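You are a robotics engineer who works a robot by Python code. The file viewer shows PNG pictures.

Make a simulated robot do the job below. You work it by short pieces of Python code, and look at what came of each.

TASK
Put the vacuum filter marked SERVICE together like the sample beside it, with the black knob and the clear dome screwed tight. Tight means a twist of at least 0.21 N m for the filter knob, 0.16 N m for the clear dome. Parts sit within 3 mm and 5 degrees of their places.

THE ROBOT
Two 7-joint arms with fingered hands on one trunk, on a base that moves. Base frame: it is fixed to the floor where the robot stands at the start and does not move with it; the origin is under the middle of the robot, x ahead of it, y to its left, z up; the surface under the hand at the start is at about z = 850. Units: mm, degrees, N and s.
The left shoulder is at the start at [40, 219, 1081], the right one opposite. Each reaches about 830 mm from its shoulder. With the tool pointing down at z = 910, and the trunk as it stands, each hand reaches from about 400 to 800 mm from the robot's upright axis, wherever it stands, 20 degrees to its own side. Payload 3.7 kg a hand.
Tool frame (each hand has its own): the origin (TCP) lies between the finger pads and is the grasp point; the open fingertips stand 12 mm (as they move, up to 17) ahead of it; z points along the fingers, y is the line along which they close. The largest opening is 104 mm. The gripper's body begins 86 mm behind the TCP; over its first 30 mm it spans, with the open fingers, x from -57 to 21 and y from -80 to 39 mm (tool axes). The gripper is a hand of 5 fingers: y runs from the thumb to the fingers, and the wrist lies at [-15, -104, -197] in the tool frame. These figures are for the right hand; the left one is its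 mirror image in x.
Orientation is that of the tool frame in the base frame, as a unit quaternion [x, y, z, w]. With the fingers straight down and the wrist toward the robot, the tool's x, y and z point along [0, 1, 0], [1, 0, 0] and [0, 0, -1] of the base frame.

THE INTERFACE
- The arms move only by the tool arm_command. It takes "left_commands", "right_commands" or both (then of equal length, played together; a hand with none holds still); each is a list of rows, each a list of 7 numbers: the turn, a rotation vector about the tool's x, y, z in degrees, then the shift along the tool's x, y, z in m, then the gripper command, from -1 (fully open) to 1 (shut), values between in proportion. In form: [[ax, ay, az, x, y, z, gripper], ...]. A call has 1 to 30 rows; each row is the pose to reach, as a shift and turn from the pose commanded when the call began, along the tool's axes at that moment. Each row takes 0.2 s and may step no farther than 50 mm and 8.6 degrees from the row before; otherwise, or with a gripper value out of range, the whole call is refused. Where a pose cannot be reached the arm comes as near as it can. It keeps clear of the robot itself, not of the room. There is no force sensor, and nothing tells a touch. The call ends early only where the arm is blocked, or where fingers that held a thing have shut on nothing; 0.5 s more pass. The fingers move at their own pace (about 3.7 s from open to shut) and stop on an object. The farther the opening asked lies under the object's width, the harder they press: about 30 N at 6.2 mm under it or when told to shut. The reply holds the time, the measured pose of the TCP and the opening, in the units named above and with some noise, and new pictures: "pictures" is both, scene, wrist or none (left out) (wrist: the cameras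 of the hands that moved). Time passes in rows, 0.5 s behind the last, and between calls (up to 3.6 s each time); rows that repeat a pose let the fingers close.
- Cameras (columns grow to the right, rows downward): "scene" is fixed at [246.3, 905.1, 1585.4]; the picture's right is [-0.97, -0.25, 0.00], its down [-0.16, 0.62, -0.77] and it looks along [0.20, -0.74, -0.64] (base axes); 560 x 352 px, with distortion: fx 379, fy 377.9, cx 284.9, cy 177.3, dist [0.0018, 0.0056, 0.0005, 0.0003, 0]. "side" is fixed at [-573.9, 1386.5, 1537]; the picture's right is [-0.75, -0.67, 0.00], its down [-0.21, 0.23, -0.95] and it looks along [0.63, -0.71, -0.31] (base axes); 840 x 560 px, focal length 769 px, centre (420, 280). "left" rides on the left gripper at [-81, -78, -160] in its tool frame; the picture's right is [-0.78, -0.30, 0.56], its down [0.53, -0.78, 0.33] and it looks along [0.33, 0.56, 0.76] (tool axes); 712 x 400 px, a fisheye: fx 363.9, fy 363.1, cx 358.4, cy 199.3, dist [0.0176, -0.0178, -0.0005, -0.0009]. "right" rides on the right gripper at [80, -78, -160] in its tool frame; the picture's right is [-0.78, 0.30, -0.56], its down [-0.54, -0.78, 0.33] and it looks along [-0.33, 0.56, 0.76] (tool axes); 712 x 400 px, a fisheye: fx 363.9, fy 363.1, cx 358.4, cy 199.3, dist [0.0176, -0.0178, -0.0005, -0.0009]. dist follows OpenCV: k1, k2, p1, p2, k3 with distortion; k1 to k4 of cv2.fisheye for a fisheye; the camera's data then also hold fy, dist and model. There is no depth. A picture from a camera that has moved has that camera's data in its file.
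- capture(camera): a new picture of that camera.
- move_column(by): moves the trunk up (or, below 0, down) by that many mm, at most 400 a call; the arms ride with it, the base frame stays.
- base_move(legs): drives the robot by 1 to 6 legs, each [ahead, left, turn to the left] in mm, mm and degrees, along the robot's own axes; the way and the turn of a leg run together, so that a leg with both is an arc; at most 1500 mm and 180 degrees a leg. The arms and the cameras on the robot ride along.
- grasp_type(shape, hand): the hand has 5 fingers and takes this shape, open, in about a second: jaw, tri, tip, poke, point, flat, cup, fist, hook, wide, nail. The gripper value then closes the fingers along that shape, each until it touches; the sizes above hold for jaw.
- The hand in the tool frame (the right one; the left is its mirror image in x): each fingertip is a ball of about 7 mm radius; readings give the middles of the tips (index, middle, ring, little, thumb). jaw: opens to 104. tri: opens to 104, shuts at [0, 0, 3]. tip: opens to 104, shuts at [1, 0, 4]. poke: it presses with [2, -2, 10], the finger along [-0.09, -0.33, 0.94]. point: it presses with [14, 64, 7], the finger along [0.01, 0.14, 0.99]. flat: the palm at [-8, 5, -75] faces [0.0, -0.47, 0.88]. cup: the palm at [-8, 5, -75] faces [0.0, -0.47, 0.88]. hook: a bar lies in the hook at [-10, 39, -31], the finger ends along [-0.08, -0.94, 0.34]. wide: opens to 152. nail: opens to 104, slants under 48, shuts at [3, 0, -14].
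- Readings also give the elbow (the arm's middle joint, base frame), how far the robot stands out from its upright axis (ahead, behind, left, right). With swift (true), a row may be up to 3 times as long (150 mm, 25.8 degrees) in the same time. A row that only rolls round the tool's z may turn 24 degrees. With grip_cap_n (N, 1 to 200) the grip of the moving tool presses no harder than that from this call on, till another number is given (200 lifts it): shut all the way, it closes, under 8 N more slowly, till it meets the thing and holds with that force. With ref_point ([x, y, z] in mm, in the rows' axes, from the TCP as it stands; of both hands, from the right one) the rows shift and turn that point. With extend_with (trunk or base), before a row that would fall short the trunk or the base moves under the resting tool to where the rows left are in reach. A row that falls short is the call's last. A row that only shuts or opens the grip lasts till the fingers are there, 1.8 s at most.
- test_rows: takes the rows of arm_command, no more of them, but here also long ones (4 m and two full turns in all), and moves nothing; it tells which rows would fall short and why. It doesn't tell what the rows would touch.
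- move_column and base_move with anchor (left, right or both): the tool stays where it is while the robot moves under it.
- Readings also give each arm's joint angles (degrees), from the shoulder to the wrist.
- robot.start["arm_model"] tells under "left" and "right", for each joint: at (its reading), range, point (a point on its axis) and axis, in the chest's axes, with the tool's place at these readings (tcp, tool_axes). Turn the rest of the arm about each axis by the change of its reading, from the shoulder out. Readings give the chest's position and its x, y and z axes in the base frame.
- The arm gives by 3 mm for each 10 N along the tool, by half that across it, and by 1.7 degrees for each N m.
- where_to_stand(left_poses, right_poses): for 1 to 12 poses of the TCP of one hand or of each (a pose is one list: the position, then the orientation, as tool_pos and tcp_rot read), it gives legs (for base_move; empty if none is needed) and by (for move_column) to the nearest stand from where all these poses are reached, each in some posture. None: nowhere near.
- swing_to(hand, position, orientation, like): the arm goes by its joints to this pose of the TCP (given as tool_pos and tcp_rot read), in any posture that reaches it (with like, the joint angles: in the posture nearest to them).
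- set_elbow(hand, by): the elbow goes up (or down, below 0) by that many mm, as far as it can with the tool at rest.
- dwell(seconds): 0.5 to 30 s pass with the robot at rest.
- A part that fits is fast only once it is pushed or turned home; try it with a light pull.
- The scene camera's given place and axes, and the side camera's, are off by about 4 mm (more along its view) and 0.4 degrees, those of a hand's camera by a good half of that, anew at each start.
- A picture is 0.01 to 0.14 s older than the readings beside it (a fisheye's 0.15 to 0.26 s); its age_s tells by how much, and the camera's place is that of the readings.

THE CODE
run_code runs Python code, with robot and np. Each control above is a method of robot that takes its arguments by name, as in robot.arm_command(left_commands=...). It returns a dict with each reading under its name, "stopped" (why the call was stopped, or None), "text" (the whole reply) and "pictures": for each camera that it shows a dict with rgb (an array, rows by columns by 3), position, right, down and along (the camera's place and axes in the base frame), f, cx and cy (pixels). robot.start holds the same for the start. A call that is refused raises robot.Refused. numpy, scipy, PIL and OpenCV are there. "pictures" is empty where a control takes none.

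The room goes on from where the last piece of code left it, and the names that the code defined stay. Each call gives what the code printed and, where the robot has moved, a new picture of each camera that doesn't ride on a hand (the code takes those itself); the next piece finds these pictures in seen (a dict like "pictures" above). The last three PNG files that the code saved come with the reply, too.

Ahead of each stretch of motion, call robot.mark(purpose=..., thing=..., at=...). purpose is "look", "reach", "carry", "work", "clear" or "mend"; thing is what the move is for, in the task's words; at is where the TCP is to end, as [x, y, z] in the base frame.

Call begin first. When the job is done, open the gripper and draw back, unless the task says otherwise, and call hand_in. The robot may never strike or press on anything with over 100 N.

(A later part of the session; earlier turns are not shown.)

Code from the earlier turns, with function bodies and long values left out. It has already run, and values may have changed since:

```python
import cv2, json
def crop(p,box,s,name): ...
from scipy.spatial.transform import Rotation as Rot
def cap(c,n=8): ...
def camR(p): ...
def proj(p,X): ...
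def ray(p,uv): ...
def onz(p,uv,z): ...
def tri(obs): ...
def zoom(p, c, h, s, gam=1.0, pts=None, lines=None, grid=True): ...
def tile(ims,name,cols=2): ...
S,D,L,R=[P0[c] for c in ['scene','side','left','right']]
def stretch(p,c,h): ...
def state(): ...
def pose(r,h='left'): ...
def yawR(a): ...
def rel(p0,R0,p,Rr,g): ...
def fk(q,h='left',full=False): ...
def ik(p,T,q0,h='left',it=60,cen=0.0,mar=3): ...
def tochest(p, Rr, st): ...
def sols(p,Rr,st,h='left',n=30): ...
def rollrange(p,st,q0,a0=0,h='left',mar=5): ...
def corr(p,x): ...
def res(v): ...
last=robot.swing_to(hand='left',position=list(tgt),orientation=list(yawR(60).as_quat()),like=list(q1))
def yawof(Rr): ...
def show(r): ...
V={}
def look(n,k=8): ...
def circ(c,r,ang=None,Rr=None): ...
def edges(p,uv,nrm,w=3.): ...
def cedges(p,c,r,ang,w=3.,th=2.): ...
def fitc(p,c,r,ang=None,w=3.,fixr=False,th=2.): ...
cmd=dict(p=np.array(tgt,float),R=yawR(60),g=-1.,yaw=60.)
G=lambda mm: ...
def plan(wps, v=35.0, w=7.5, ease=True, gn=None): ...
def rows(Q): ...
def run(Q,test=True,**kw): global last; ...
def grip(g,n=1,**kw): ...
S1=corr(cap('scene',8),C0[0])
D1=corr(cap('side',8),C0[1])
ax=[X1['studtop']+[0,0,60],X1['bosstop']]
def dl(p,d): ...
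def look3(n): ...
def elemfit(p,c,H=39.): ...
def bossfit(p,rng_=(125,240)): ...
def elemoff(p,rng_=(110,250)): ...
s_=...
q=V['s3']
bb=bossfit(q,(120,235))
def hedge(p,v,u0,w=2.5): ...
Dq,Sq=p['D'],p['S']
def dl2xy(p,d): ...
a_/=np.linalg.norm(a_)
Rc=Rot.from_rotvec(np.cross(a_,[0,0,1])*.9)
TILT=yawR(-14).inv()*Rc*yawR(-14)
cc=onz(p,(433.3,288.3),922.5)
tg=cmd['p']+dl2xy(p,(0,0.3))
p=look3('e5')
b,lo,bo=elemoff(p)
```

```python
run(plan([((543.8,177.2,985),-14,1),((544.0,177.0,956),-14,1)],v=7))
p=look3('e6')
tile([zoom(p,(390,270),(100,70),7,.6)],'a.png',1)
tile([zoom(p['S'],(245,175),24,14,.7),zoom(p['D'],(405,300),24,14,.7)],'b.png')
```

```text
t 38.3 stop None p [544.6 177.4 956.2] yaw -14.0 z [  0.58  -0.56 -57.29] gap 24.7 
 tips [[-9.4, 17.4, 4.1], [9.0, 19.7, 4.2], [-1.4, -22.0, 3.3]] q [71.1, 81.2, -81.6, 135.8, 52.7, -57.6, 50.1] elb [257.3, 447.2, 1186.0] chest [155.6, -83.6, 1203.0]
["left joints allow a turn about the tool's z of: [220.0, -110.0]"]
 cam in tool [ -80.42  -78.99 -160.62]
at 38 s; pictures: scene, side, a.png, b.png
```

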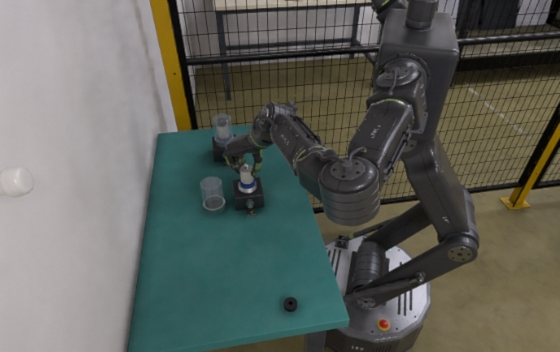

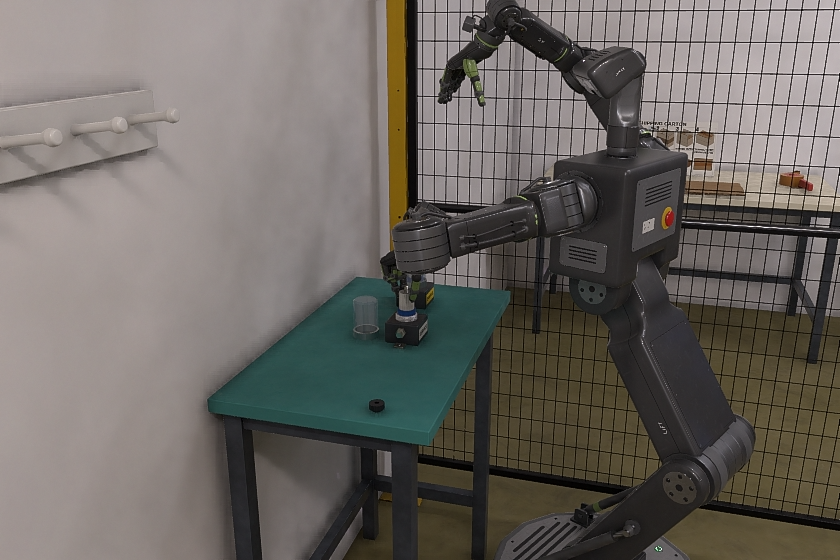

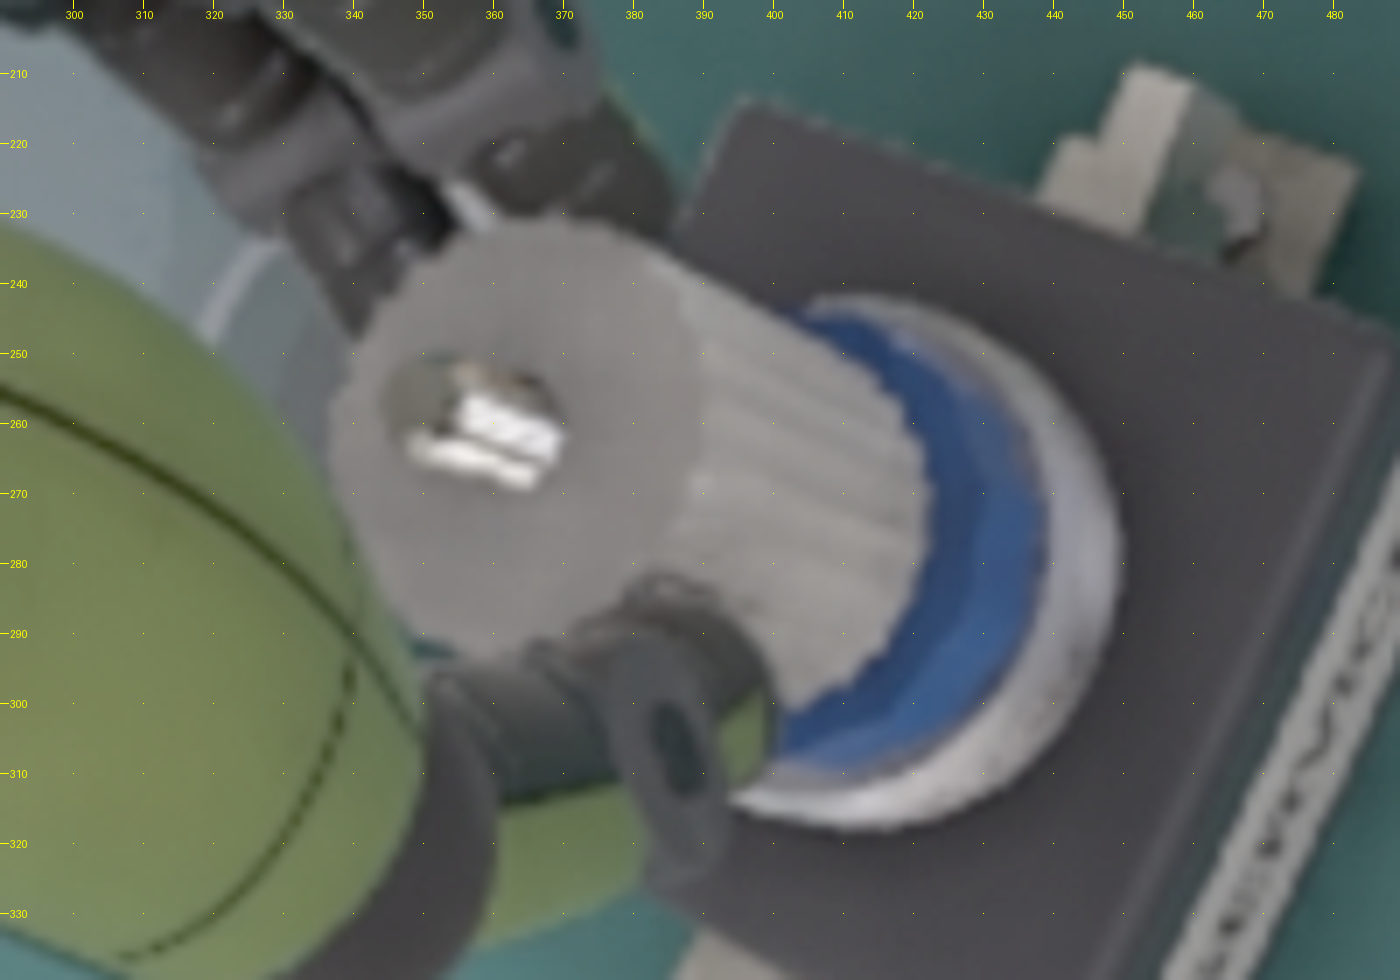

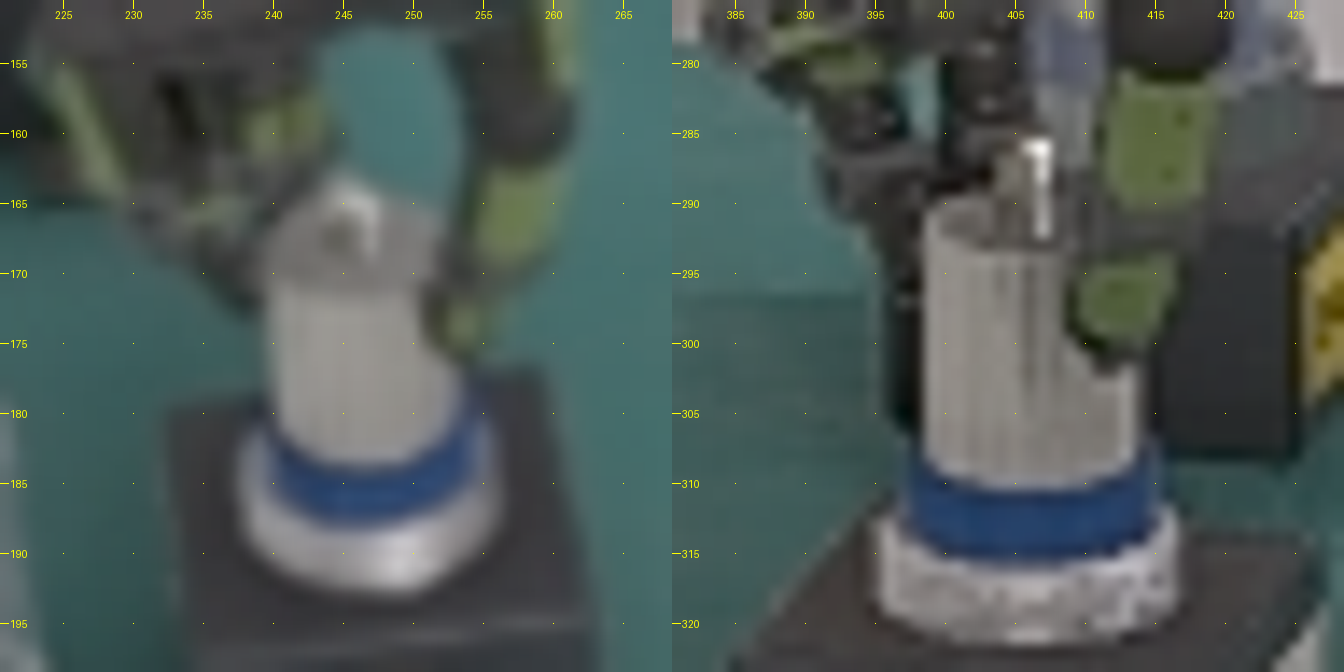

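```python
run(np.array([[544,177,954,-14,1]]))
robot.mark(purpose='clear',thing='white filter element',at=[544,177,1003])
Q=np.vstack([np.r_[cmd['p'],-14,G(46)],plan([((544,177,1003),-14,G(46))],v=20,gn=G(46))])
run(Q)
p=look3('e7')
TILT=Rot.identity()
robot.mark(purpose='reach',thing='black filter knob',at=[350,472,862])
Q=plan([((515,260,1010),-8,G(46)),((385,440,970),14,G(46)),((349,471,900),18,G(46))],v=38)
W=[(349,471,862,18),(352,469,895,18),(420,400,990,8),(520,250,1030,-8),(545,176,1020,-12),(545,176,990,-5),(545,176,990,-70),(545,176,990,-140)]
print(robot.test_rows(left_commands=rows(list(Q)+[np.r_[w,0] for w in W]))['text'][:300])
run(Q)
p=look3('k0')
tile([zoom(p,(410,280),(70,55),10,.5)],'a.png',1)
tile([zoom(V['e7'],(410,275),(80,60),8,.6)],'b.png',1)
```

```text
t 38.7 stop None p [544.8 177.3 955.9] yaw -14.1 z [  0.65  -0.65 -57.29] gap 25.3 
 tips [[-9.4, 17.4, 4.1], [9.0, 18.5, 3.2], [-1.4, -22.0, 3.3]] q [71.0, 81.2, -81.7, 135.6, 52.5, -57.4, 50.2] elb [259.5, 440.9, 1184.5] chest [153.9, -84.8, 1202.8]
["left joints allow a turn about the tool's z of: [220.0, -110.0]"]
t 40.7 stop None p [ 542.8  176.2 1002.9] yaw -14.0 z [  0.49  -0.63 -57.29] gap 46.1 
 tips [[-8.7, 30.0, 4.4], [9.3, 31.1, 2.1], [0.6, -31.0, 2.8]] q [76.4, 81.7, -76.2, 136.8, 62.7, -63.6, 46.6] elb [258.3, 446.0, 1194.6] chest [154.2, -84.2, 1201.9]
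["left joints allow a turn about the tool's z of: [220.0, -110.0]"]
 cam in tool [ -79.31  -78.7  -160.2 ]
every row is in reach
left fingertips at the last pose, as now bent (base frame): [[516.0, 164.0, 986.0], [528.0, 150.0, 987.0], [566.0, 161.0, 1045.0], [574.0, 154.0, 1052.0], [569.0, 196.0, 987.0]]
t 43.8 stop None p [348.5 470.8 899.5] yaw 18.1 z [  0.    0.  -57.3] gap 46.1 
 tips [[-8.7, 30.0, 4.4], [9.3, 31.1, 2.1], [0.6, -31.0, 2.8]] q [83.0, 133.8, -109.8, 120.5, 74.0, -29.4, 11.0] elb [-11.1, 376.9, 1221.4] chest [152.6, -83.1, 1200.8]
["left joints allow a turn about the tool's z of: [0.0, -140.0]"]
 cam in tool [ -77.91  -77.49 -159.9 ]
at 44 s; pictures: scene, side, a.png, b.png
```

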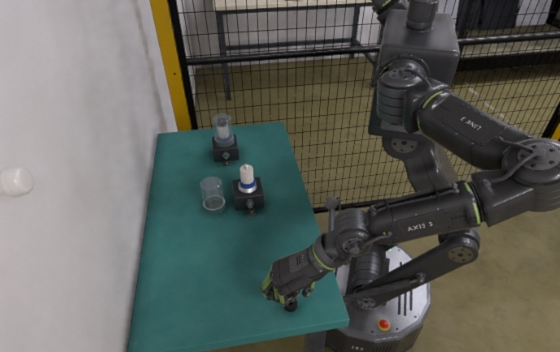

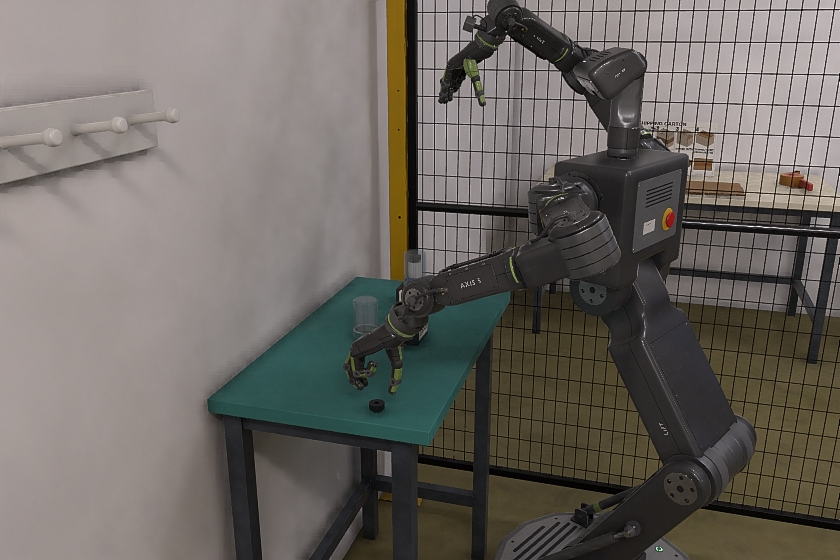

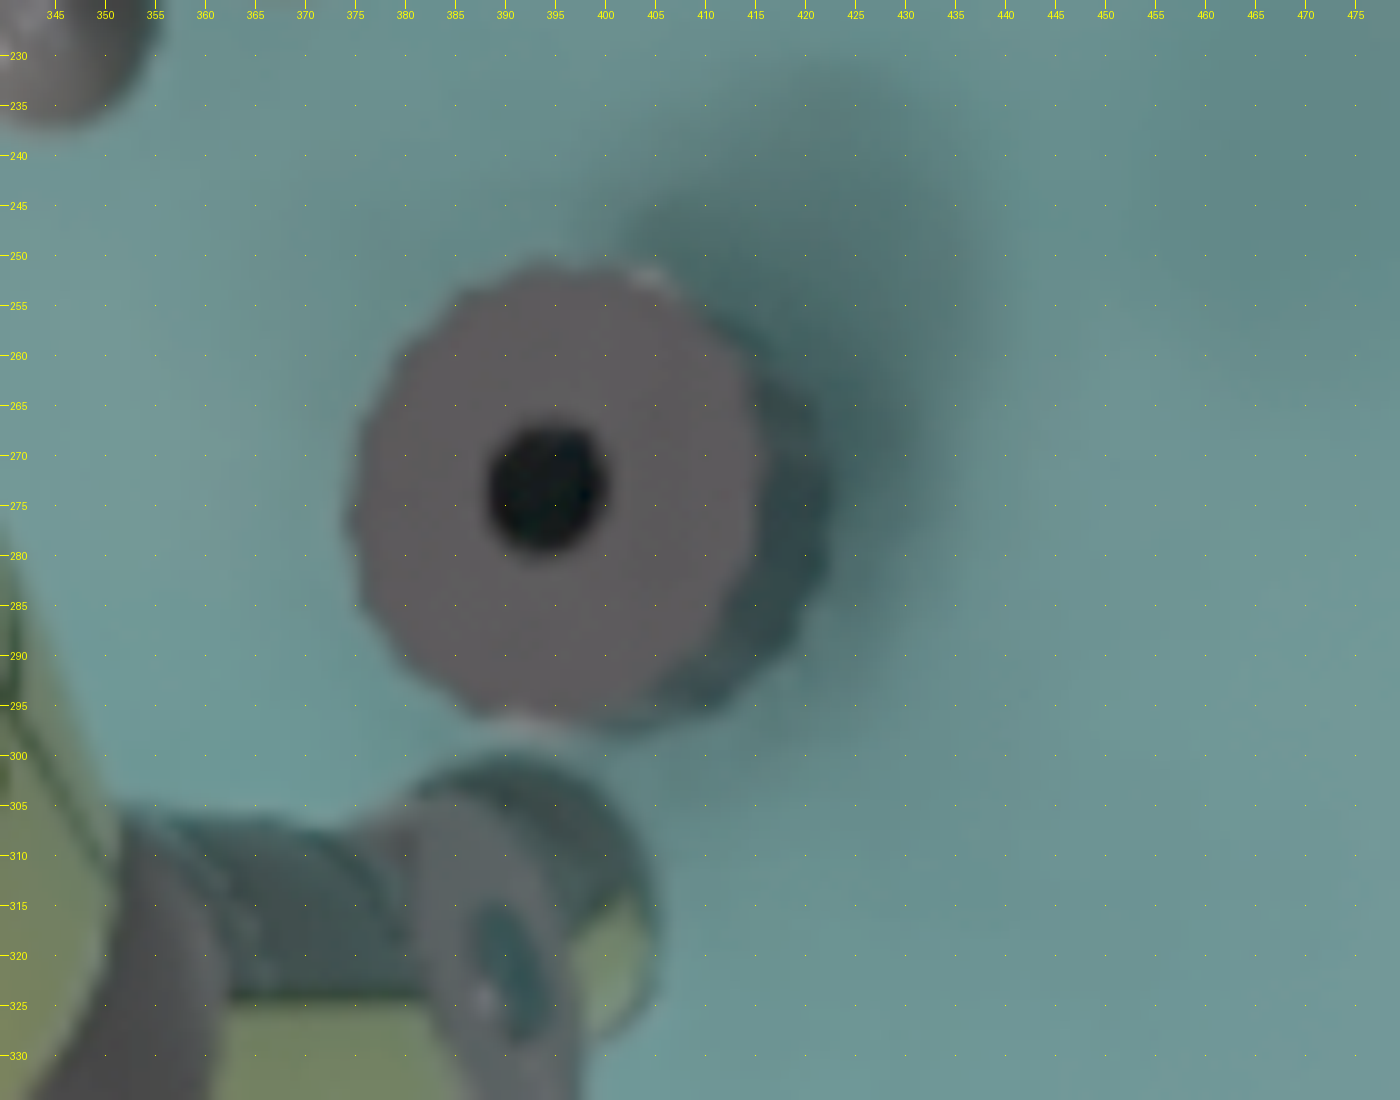

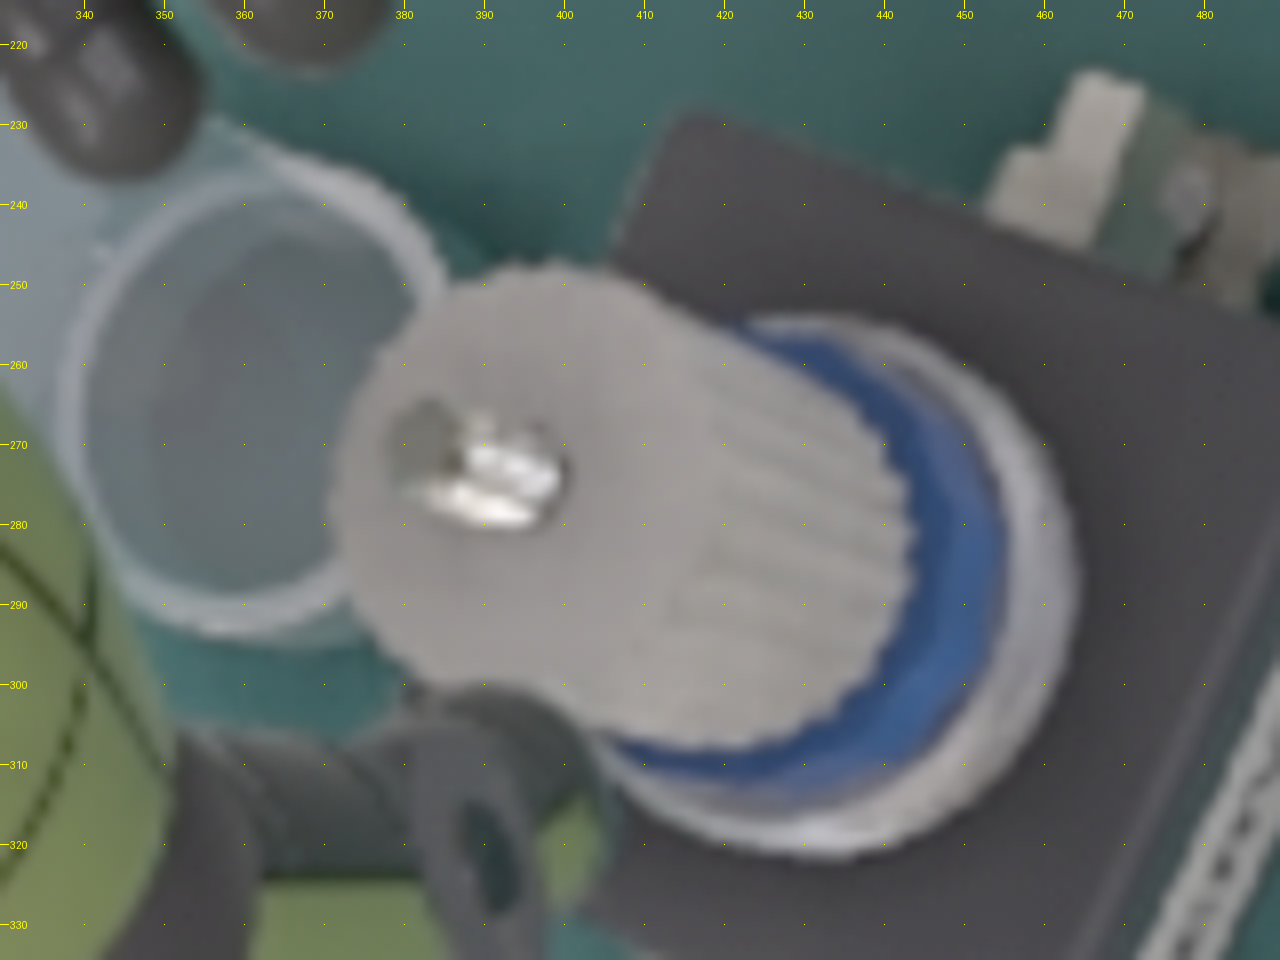

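```python
p=V['k0']; t,Rr=pose(last)
def azi(p,c): u=np.array(c[:2])-p['position'][:2]; return np.degrees(np.arctan2(u[1],u[0]))
for z in (861,864):
    c=onz(p,(394.2,273.3),z); az=azi(p,c)
    b=fitc(p,c,4.3,w=2); a=fitc(p,c,14.7,w=3,ang=az+np.r_[-90:90:4]); a2=fitc(p,c,14.7,w=3); print(b[0],b[1],'|',a[0],a[1],a[3],'|',a2[0],a2[1],a2[3])
lo=fitc(p,np.r_[a[0][:2],852],14.7,w=3,ang=az+np.r_[115:245:4],fixr=True); print(lo[0],lo[3])
tile([zoom(p,(400,275),(32,32),16,.5,pts=np.vstack([a2[2],b[2],lo[2]]))],'a.png',1)
CT=np.array([-79.6,-78.1,-160.1])
print('tcp by cam',p['position']-Rr.apply(CT))
```

```text
[351.26 475.79 861.  ] 4.40217819211651 | [351.28 475.96 861.  ] 14.56828856251116 0.18690968468854663 | [351.12 475.8  861.  ] 14.711261993848746 0.2268642520729734
[350.47 474.23 864.  ] 4.3356253754783305 | [350.49 474.4  864.  ] 14.348236284614032 0.18164565587192547 | [350.34 474.24 864.  ] 14.488222063044885 0.22112682012670282
[350.81 474.89 852.  ] 0.16829884419286953
tcp by cam [348.55 472.6  899.3 ]
at 44 s; pictures: a.png
```

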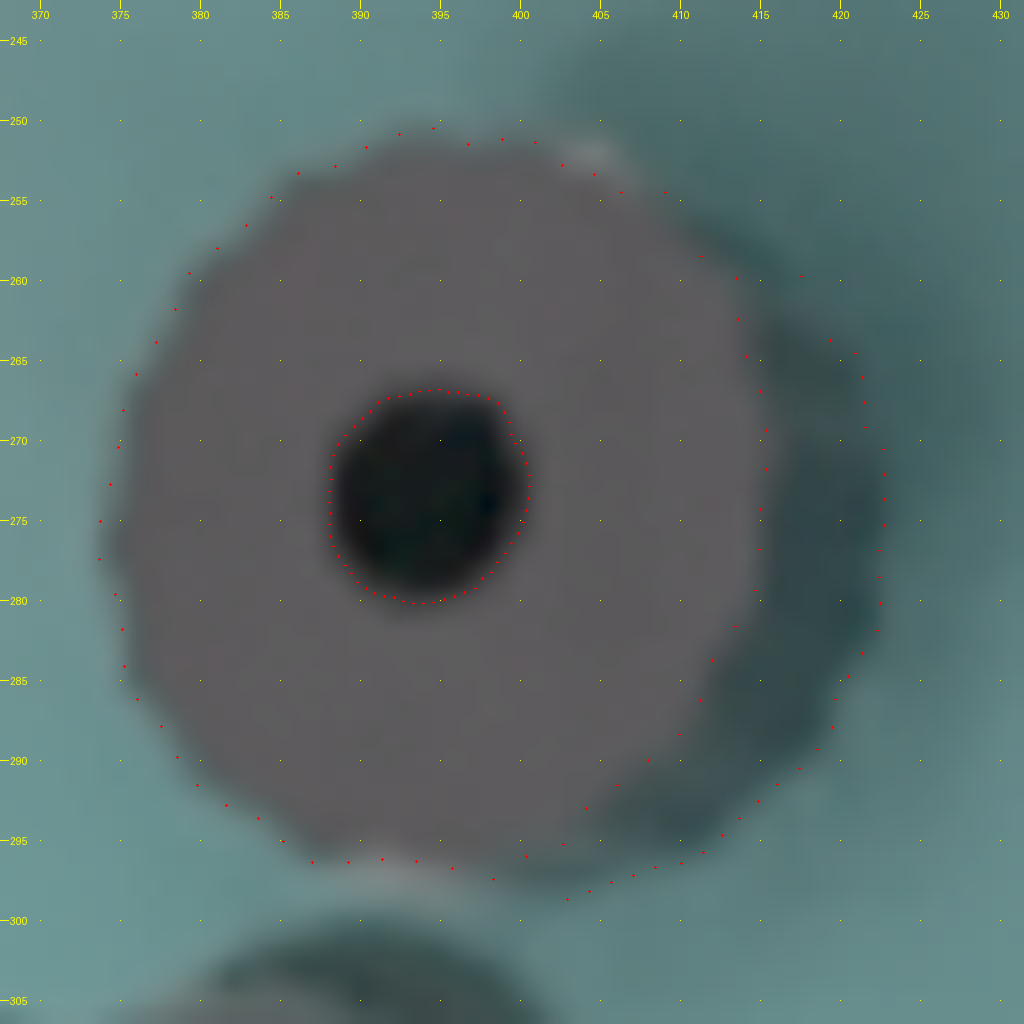

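```python
run(plan([((349.7,472.6,861.5),18,G(42))],v=11))
p=look('k1'); t,Rr=pose(last)
def knobfit(p,z,uv=(364,262)):
    # dark hole near uv
    g=cv2.GaussianBlur(p['rgb'].astype(np.float32).mean(2),(0,0),2.5); w=g[uv[1]-12:uv[1]+13,uv[0]-12:uv[0]+13]
    i,j=np.unravel_index(w.argmin(),w.shape); c=onz(p,(uv[0]-12+j,uv[1]-12+i),z)
    b=fitc(p,c,4.35,w=4); b=fitc(p,b[0],4.35,w=2); return b
b=knobfit(p,863); tc=p['position']-Rr.apply(CT); off=Rr.inv().apply(b[0]-tc); print(b[0],b[1],b[3],off)
print(tri([(V['k0'],(394.25,273.4)),(p,proj(p,b[0])[0])]))
if np.hypot(off[0],off[1]-1.2)<2.2:
    grip(1,1,grip_cap_n=14)
    p=look3('k2'); t,Rr=pose(last); b=knobfit(p,863); tc=p['position']-Rr.apply(CT); print(b[0],b[1],b[3],Rr.inv().apply(b[0]-tc))
tile([zoom(p,(370,262),(60,55),10,.5,pts=b[2])],'a.png',1)
```

```text
t 45.1 stop None p [350.1 471.2 861.2] yaw 18.1 z [  0.09  -0.07 -57.3 ] gap 42.2 
 tips [[-8.9, 28.4, 4.5], [9.3, 27.5, 4.1], [-0.1, -29.7, 3.2]] q [86.3, 130.9, -118.2, 117.1, 67.0, -24.9, 14.8] elb [-2.6, 384.7, 1204.6] chest [152.6, -83.2, 1200.8]
["left joints allow a turn about the tool's z of: [0.0, -140.0]"]
 cam in tool [ -78.55  -77.42 -160.46]
[349.82 470.55 863.  ] 4.343948582587483 0.0769875917754785 [-1.59 -1.14 -1.44]
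(array([361.52, 494.73, 824.02]), array([ 0.2, -0.7, -0.2,  0.6]))
at 45 s; pictures: scene, side, a.png
```

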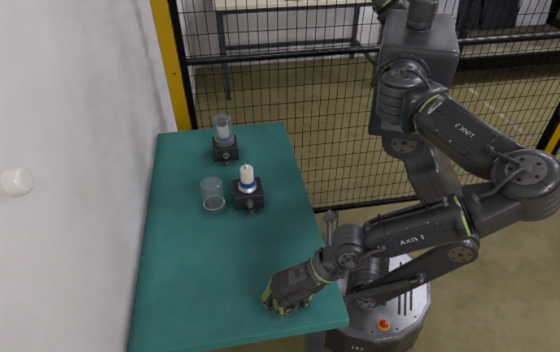

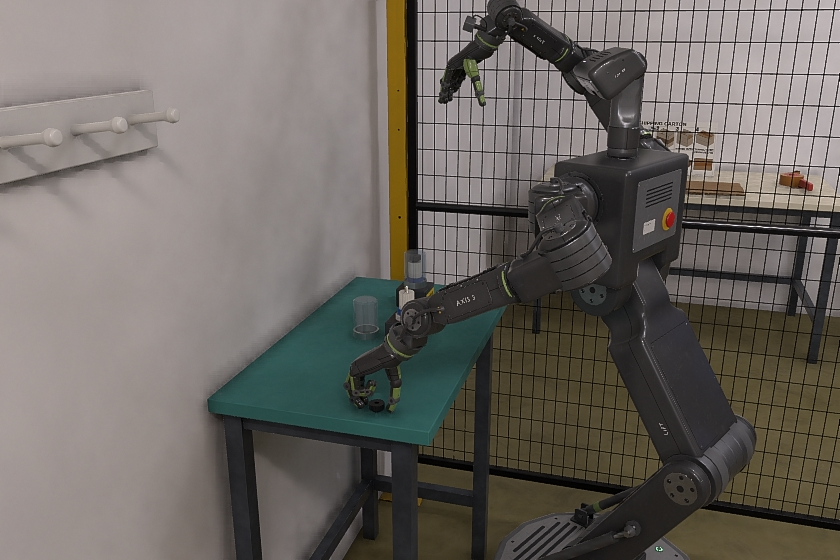

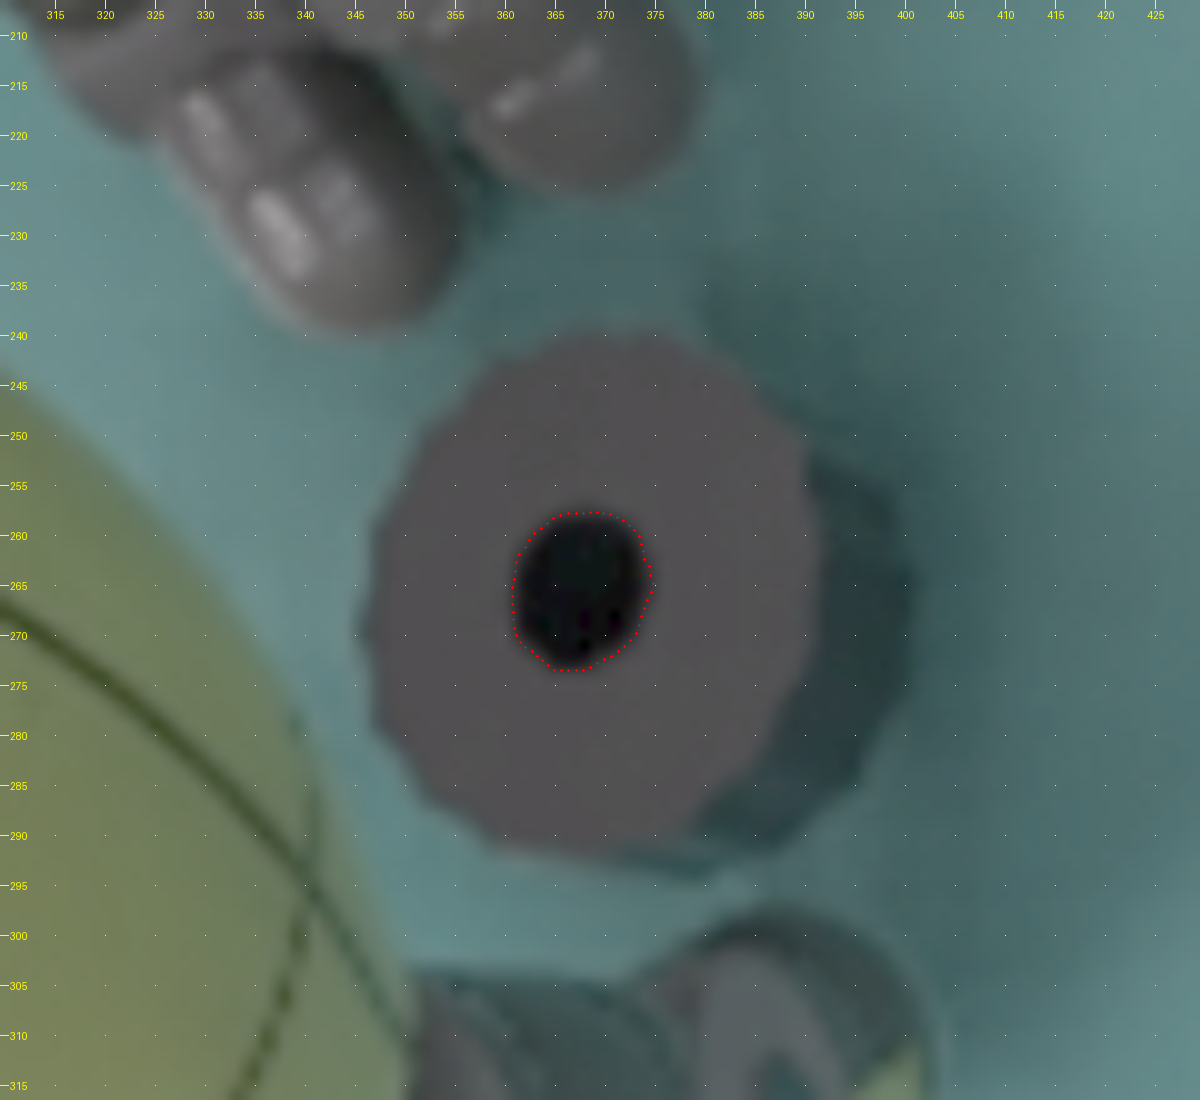

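```python
tg=cmd['p']+cmd['R'].apply([-1.0,-1.7,0])
run(np.array([np.r_[tg,18,1],np.r_[tg,18,1]]),grip_cap_n=14)
p=look3('k2'); t,Rr=pose(last); b=knobfit(p,863); tc=p['position']-Rr.apply(CT); print(b[0],b[1],b[3],Rr.inv().apply(b[0]-tc))
tile([zoom(p,(370,262),(60,55),10,.5,pts=b[2])],'a.png',1)
```

```text
t 45.9 stop None p [348.1 470.6 863.1] yaw 18.1 z [  0.    0.  -57.3] gap 24.0 
 tips [[-9.4, 17.5, 3.4], [7.8, 19.0, 4.3], [0.2, -22.9, 2.9]] q [86.3, 131.1, -118.3, 117.4, 66.8, -25.0, 15.0] elb [-0.8, 385.5, 1204.0] chest [152.4, -84.6, 1201.1]
["left joints allow a turn about the tool's z of: [0.0, -140.0]"]
 cam in tool [ -80.08  -76.62 -159.2 ]
[350.4  472.64 863.  ] 4.5157310343292965 0.0679765793627941 [ 1.71  1.35 -0.8 ]
at 46 s; pictures: scene, side, a.png
```

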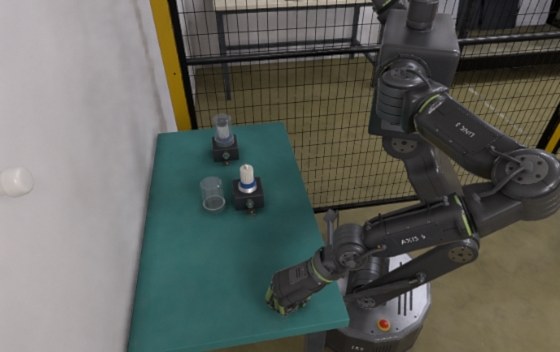

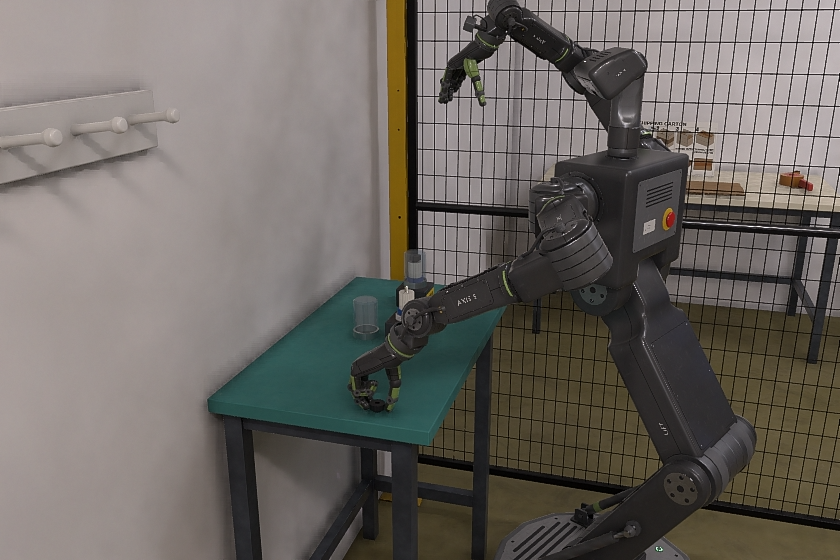

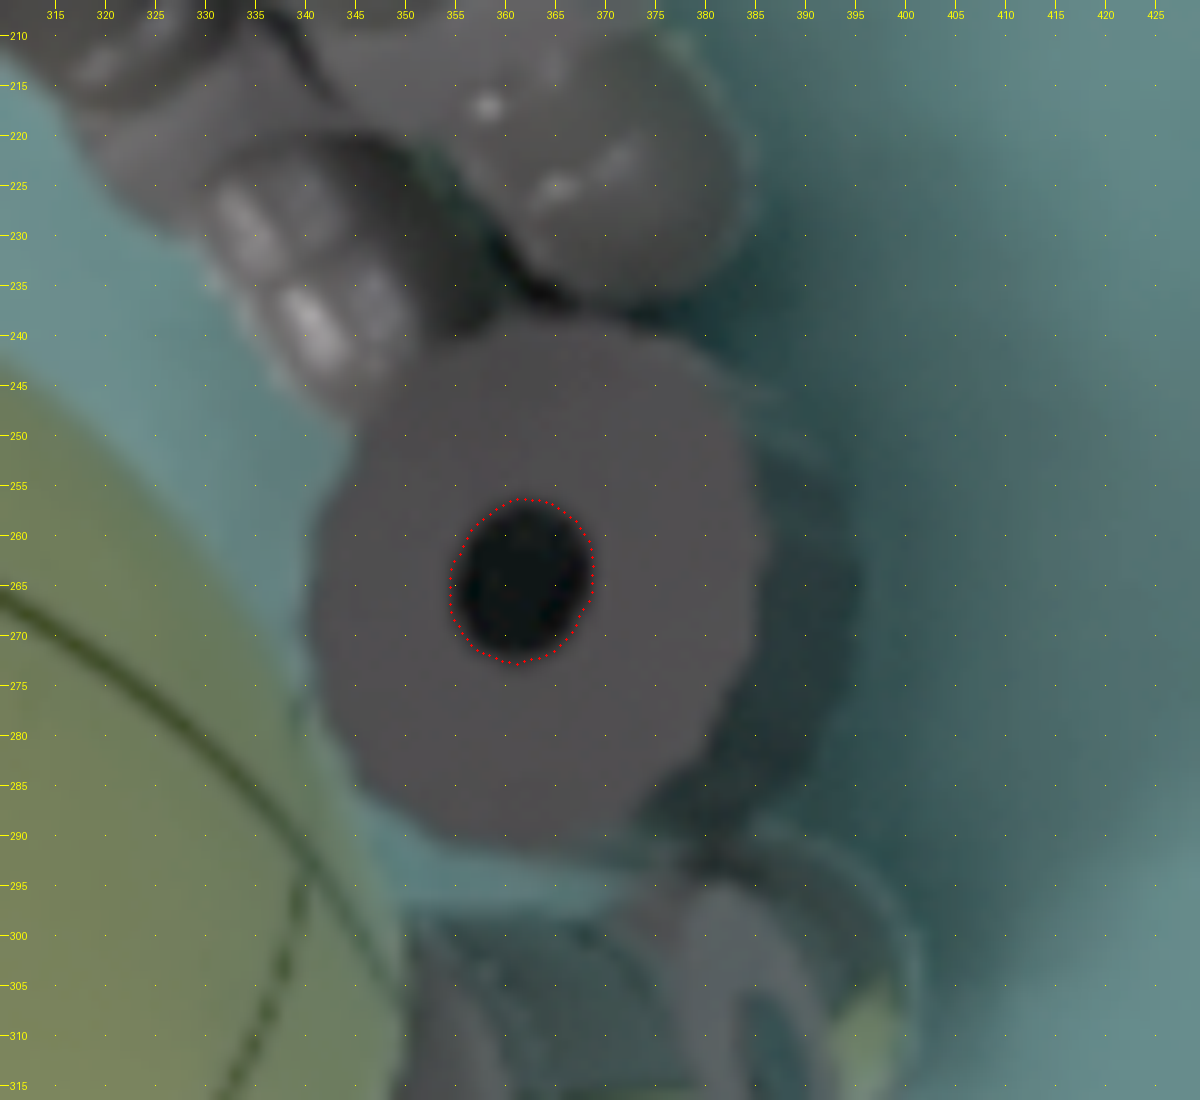

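```python
p=look3('k2'); t,Rr=pose(last); b=knobfit(p,863); tc=p['position']-Rr.apply(CT); print(tc,b[0],b[1],b[3],Rr.inv().apply(b[0]-tc))
tile([zoom(p,(370,262),(60,55),10,.5,pts=b[2])],'a.png',1)
```

```text
cam in tool [ -80.08  -76.62 -159.2 ]
[349.65 470.6  862.2 ] [350.39 472.66 863.  ] 4.508519252536055 0.06300857106041424 [ 1.73  1.33 -0.8 ]
at 46 s; pictures: a.png
```

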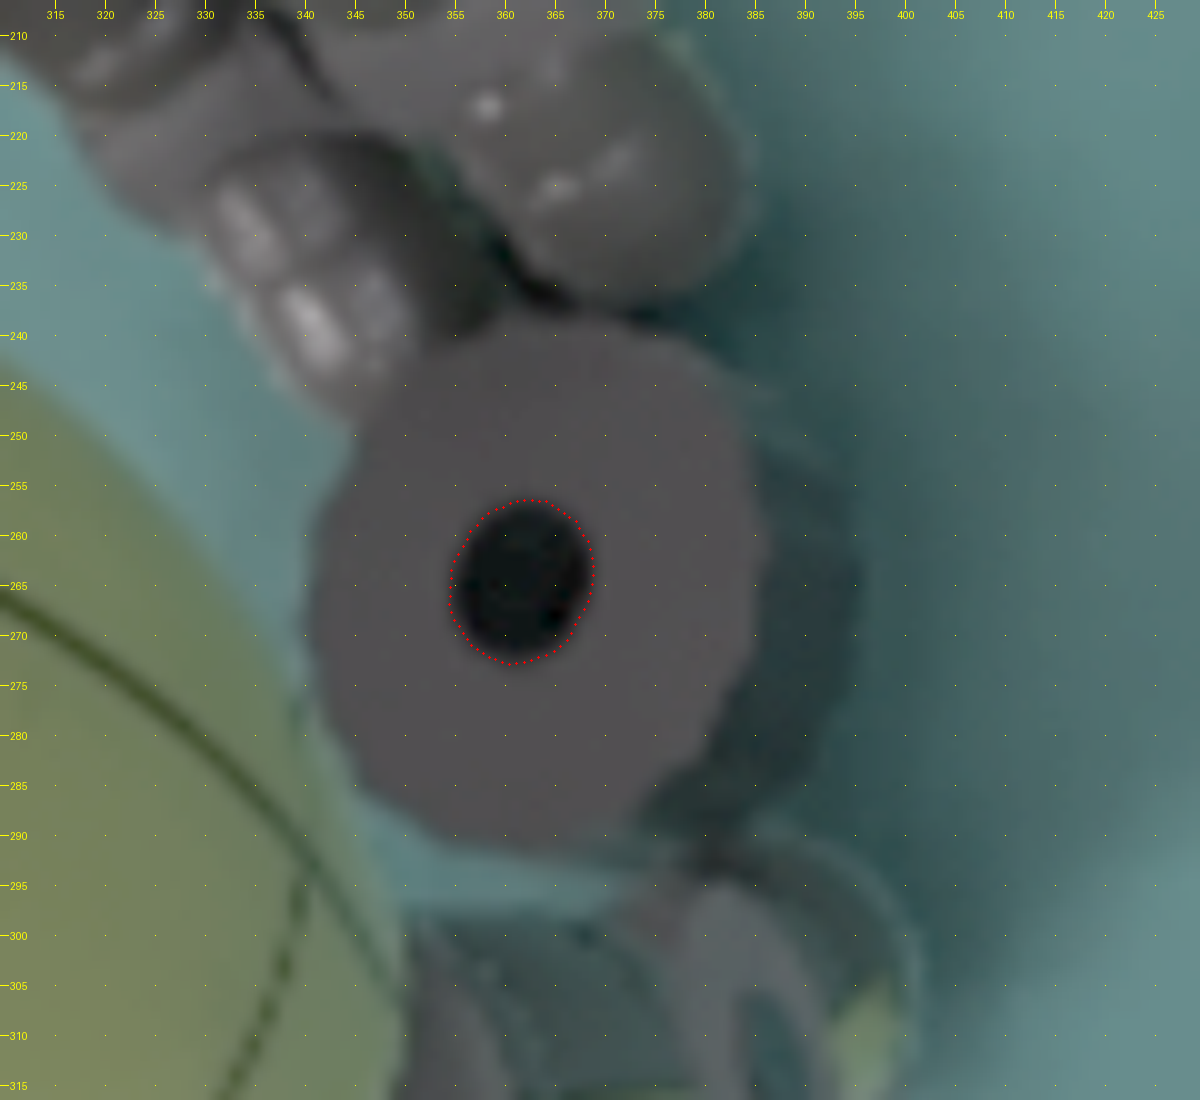

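```python
grip(1,1)
p=look3('k3'); t,Rr=pose(last); b=knobfit(p,863); tc=p['position']-Rr.apply(CT); print(tc,b[0],b[1],b[3],Rr.inv().apply(b[0]-tc))
tile([zoom(p,(370,262),(60,55),10,.5,pts=b[2])],'a.png',1)
```

```text
t 46.6 stop None p [347.8 470.7 862.9] yaw 18.1 z [  0.    0.  -57.3] gap 20.1 
 tips [[-8.6, 14.0, 4.0], [9.0, 17.1, 3.6], [0.0, -22.3, 3.5]] q [86.3, 131.1, -118.3, 117.4, 66.7, -25.0, 15.0] elb [-0.8, 385.5, 1204.0] chest [152.3, -84.6, 1201.1]
["left joints allow a turn about the tool's z of: [0.0, -140.0]"]
 cam in tool [ -80.11  -76.53 -159.1 ]
[349.45 470.7  861.9 ] [349.03 472.6  863.  ] 4.484267176444346 0.07049949984283217 [ 1.94  0.19 -1.1 ]
at 47 s; pictures: scene, side, a.png
```

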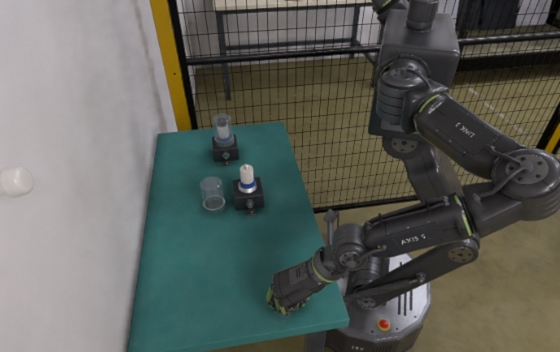

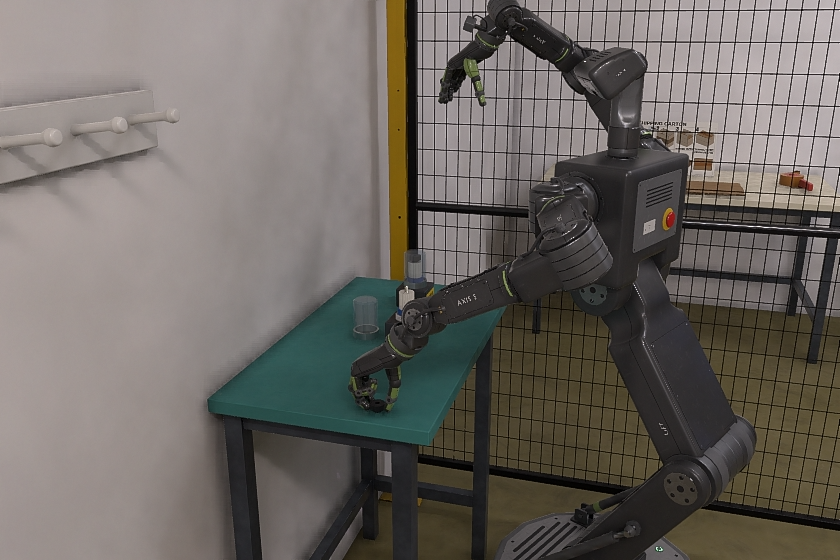

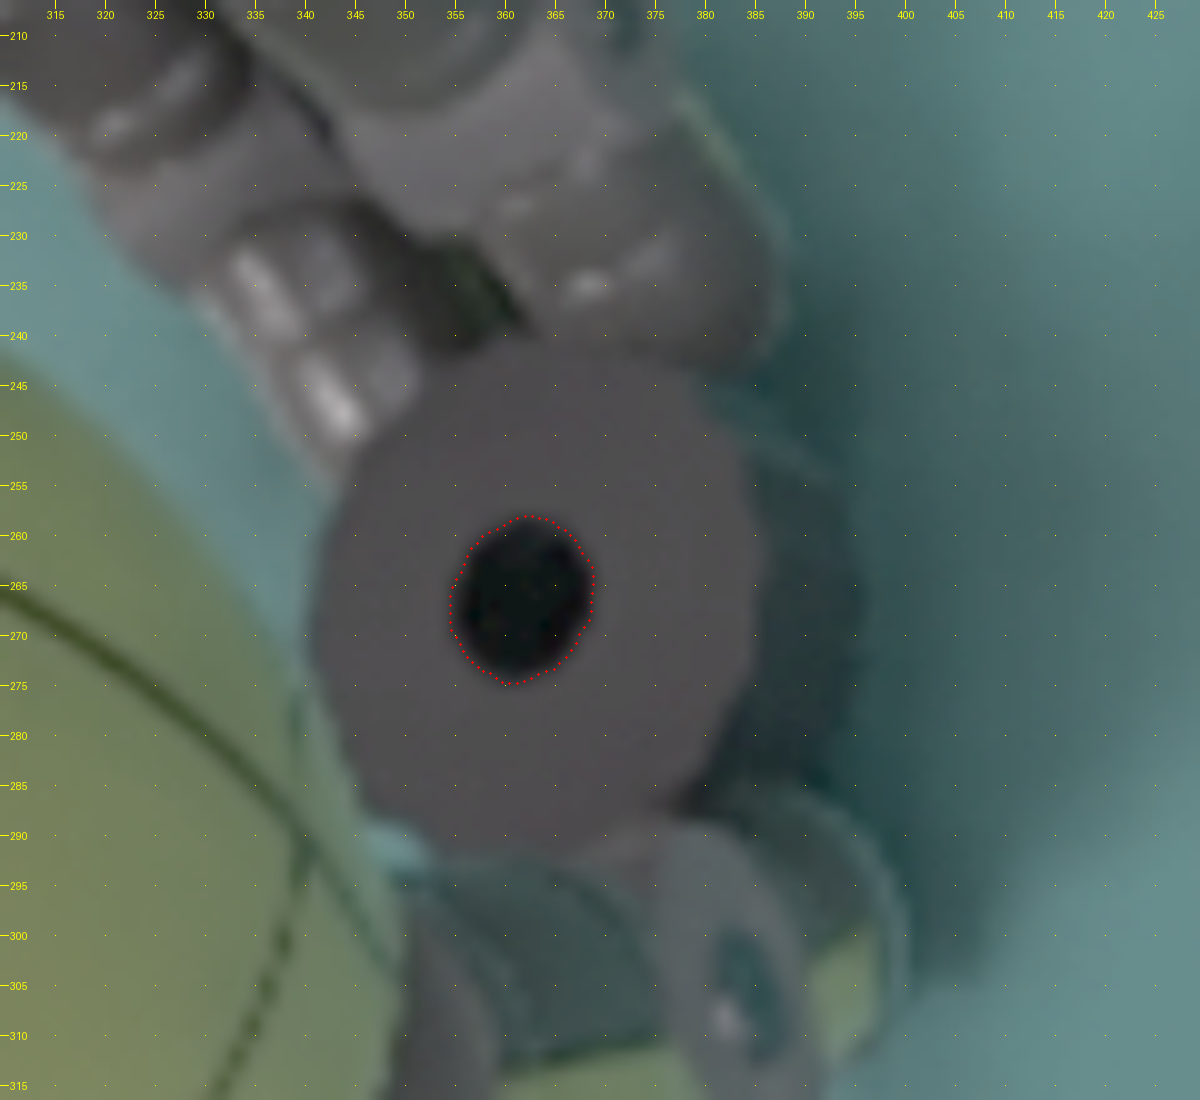

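```python
robot.mark(purpose='carry',thing='black filter knob onto the stud',at=[545,175,987])
Q=plan([((350,470,890),18,1),((420,400,990),8,1),((520,245,1030),-8,1),((544,175,1015),-8,1)],v=36)
W=[(544,175,988,-6),(544,175,985,-70),(544,175,983,-145)]
print(robot.test_rows(left_commands=rows(list(Q)+[np.r_[w,0] for w in W]))['text'][:300])
run(Q)
p=look3('k4')
tile([zoom(p,(400,275),(80,60),8,.6)],'a.png',1)
tile([zoom(p['S'],(245,163),24,14,.7,lines=[proj(S1,ax)]),zoom(p['D'],(405,285),24,14,.7,lines=[proj(D1,ax)])],'b.png')
```

```text
every row is in reach
left fingertips at the last pose, as now bent (base frame): [[527.0, 174.0, 979.0], [535.0, 158.0, 979.0], [564.0, 159.0, 1042.0], [571.0, 150.0, 1048.0], [561.0, 187.0, 980.0]]
t 50.3 stop None p [ 542.4  175.1 1014.6] yaw -7.9 z [  0.09   0.07 -57.3 ] gap 20.1 
 tips [[-9.2, 15.5, 3.2], [9.0, 17.1, 3.6], [0.8, -21.4, 2.6]] q [77.5, 79.6, -74.0, 138.1, 61.7, -71.0, 54.2] elb [269.7, 441.5, 1191.3] chest [154.5, -84.5, 1201.3]
["left joints allow a turn about the tool's z of: [220.0, -110.0]"]
 cam in tool [ -78.35  -78.38 -159.32]
at 50 s; pictures: scene, side, a.png, b.png
```

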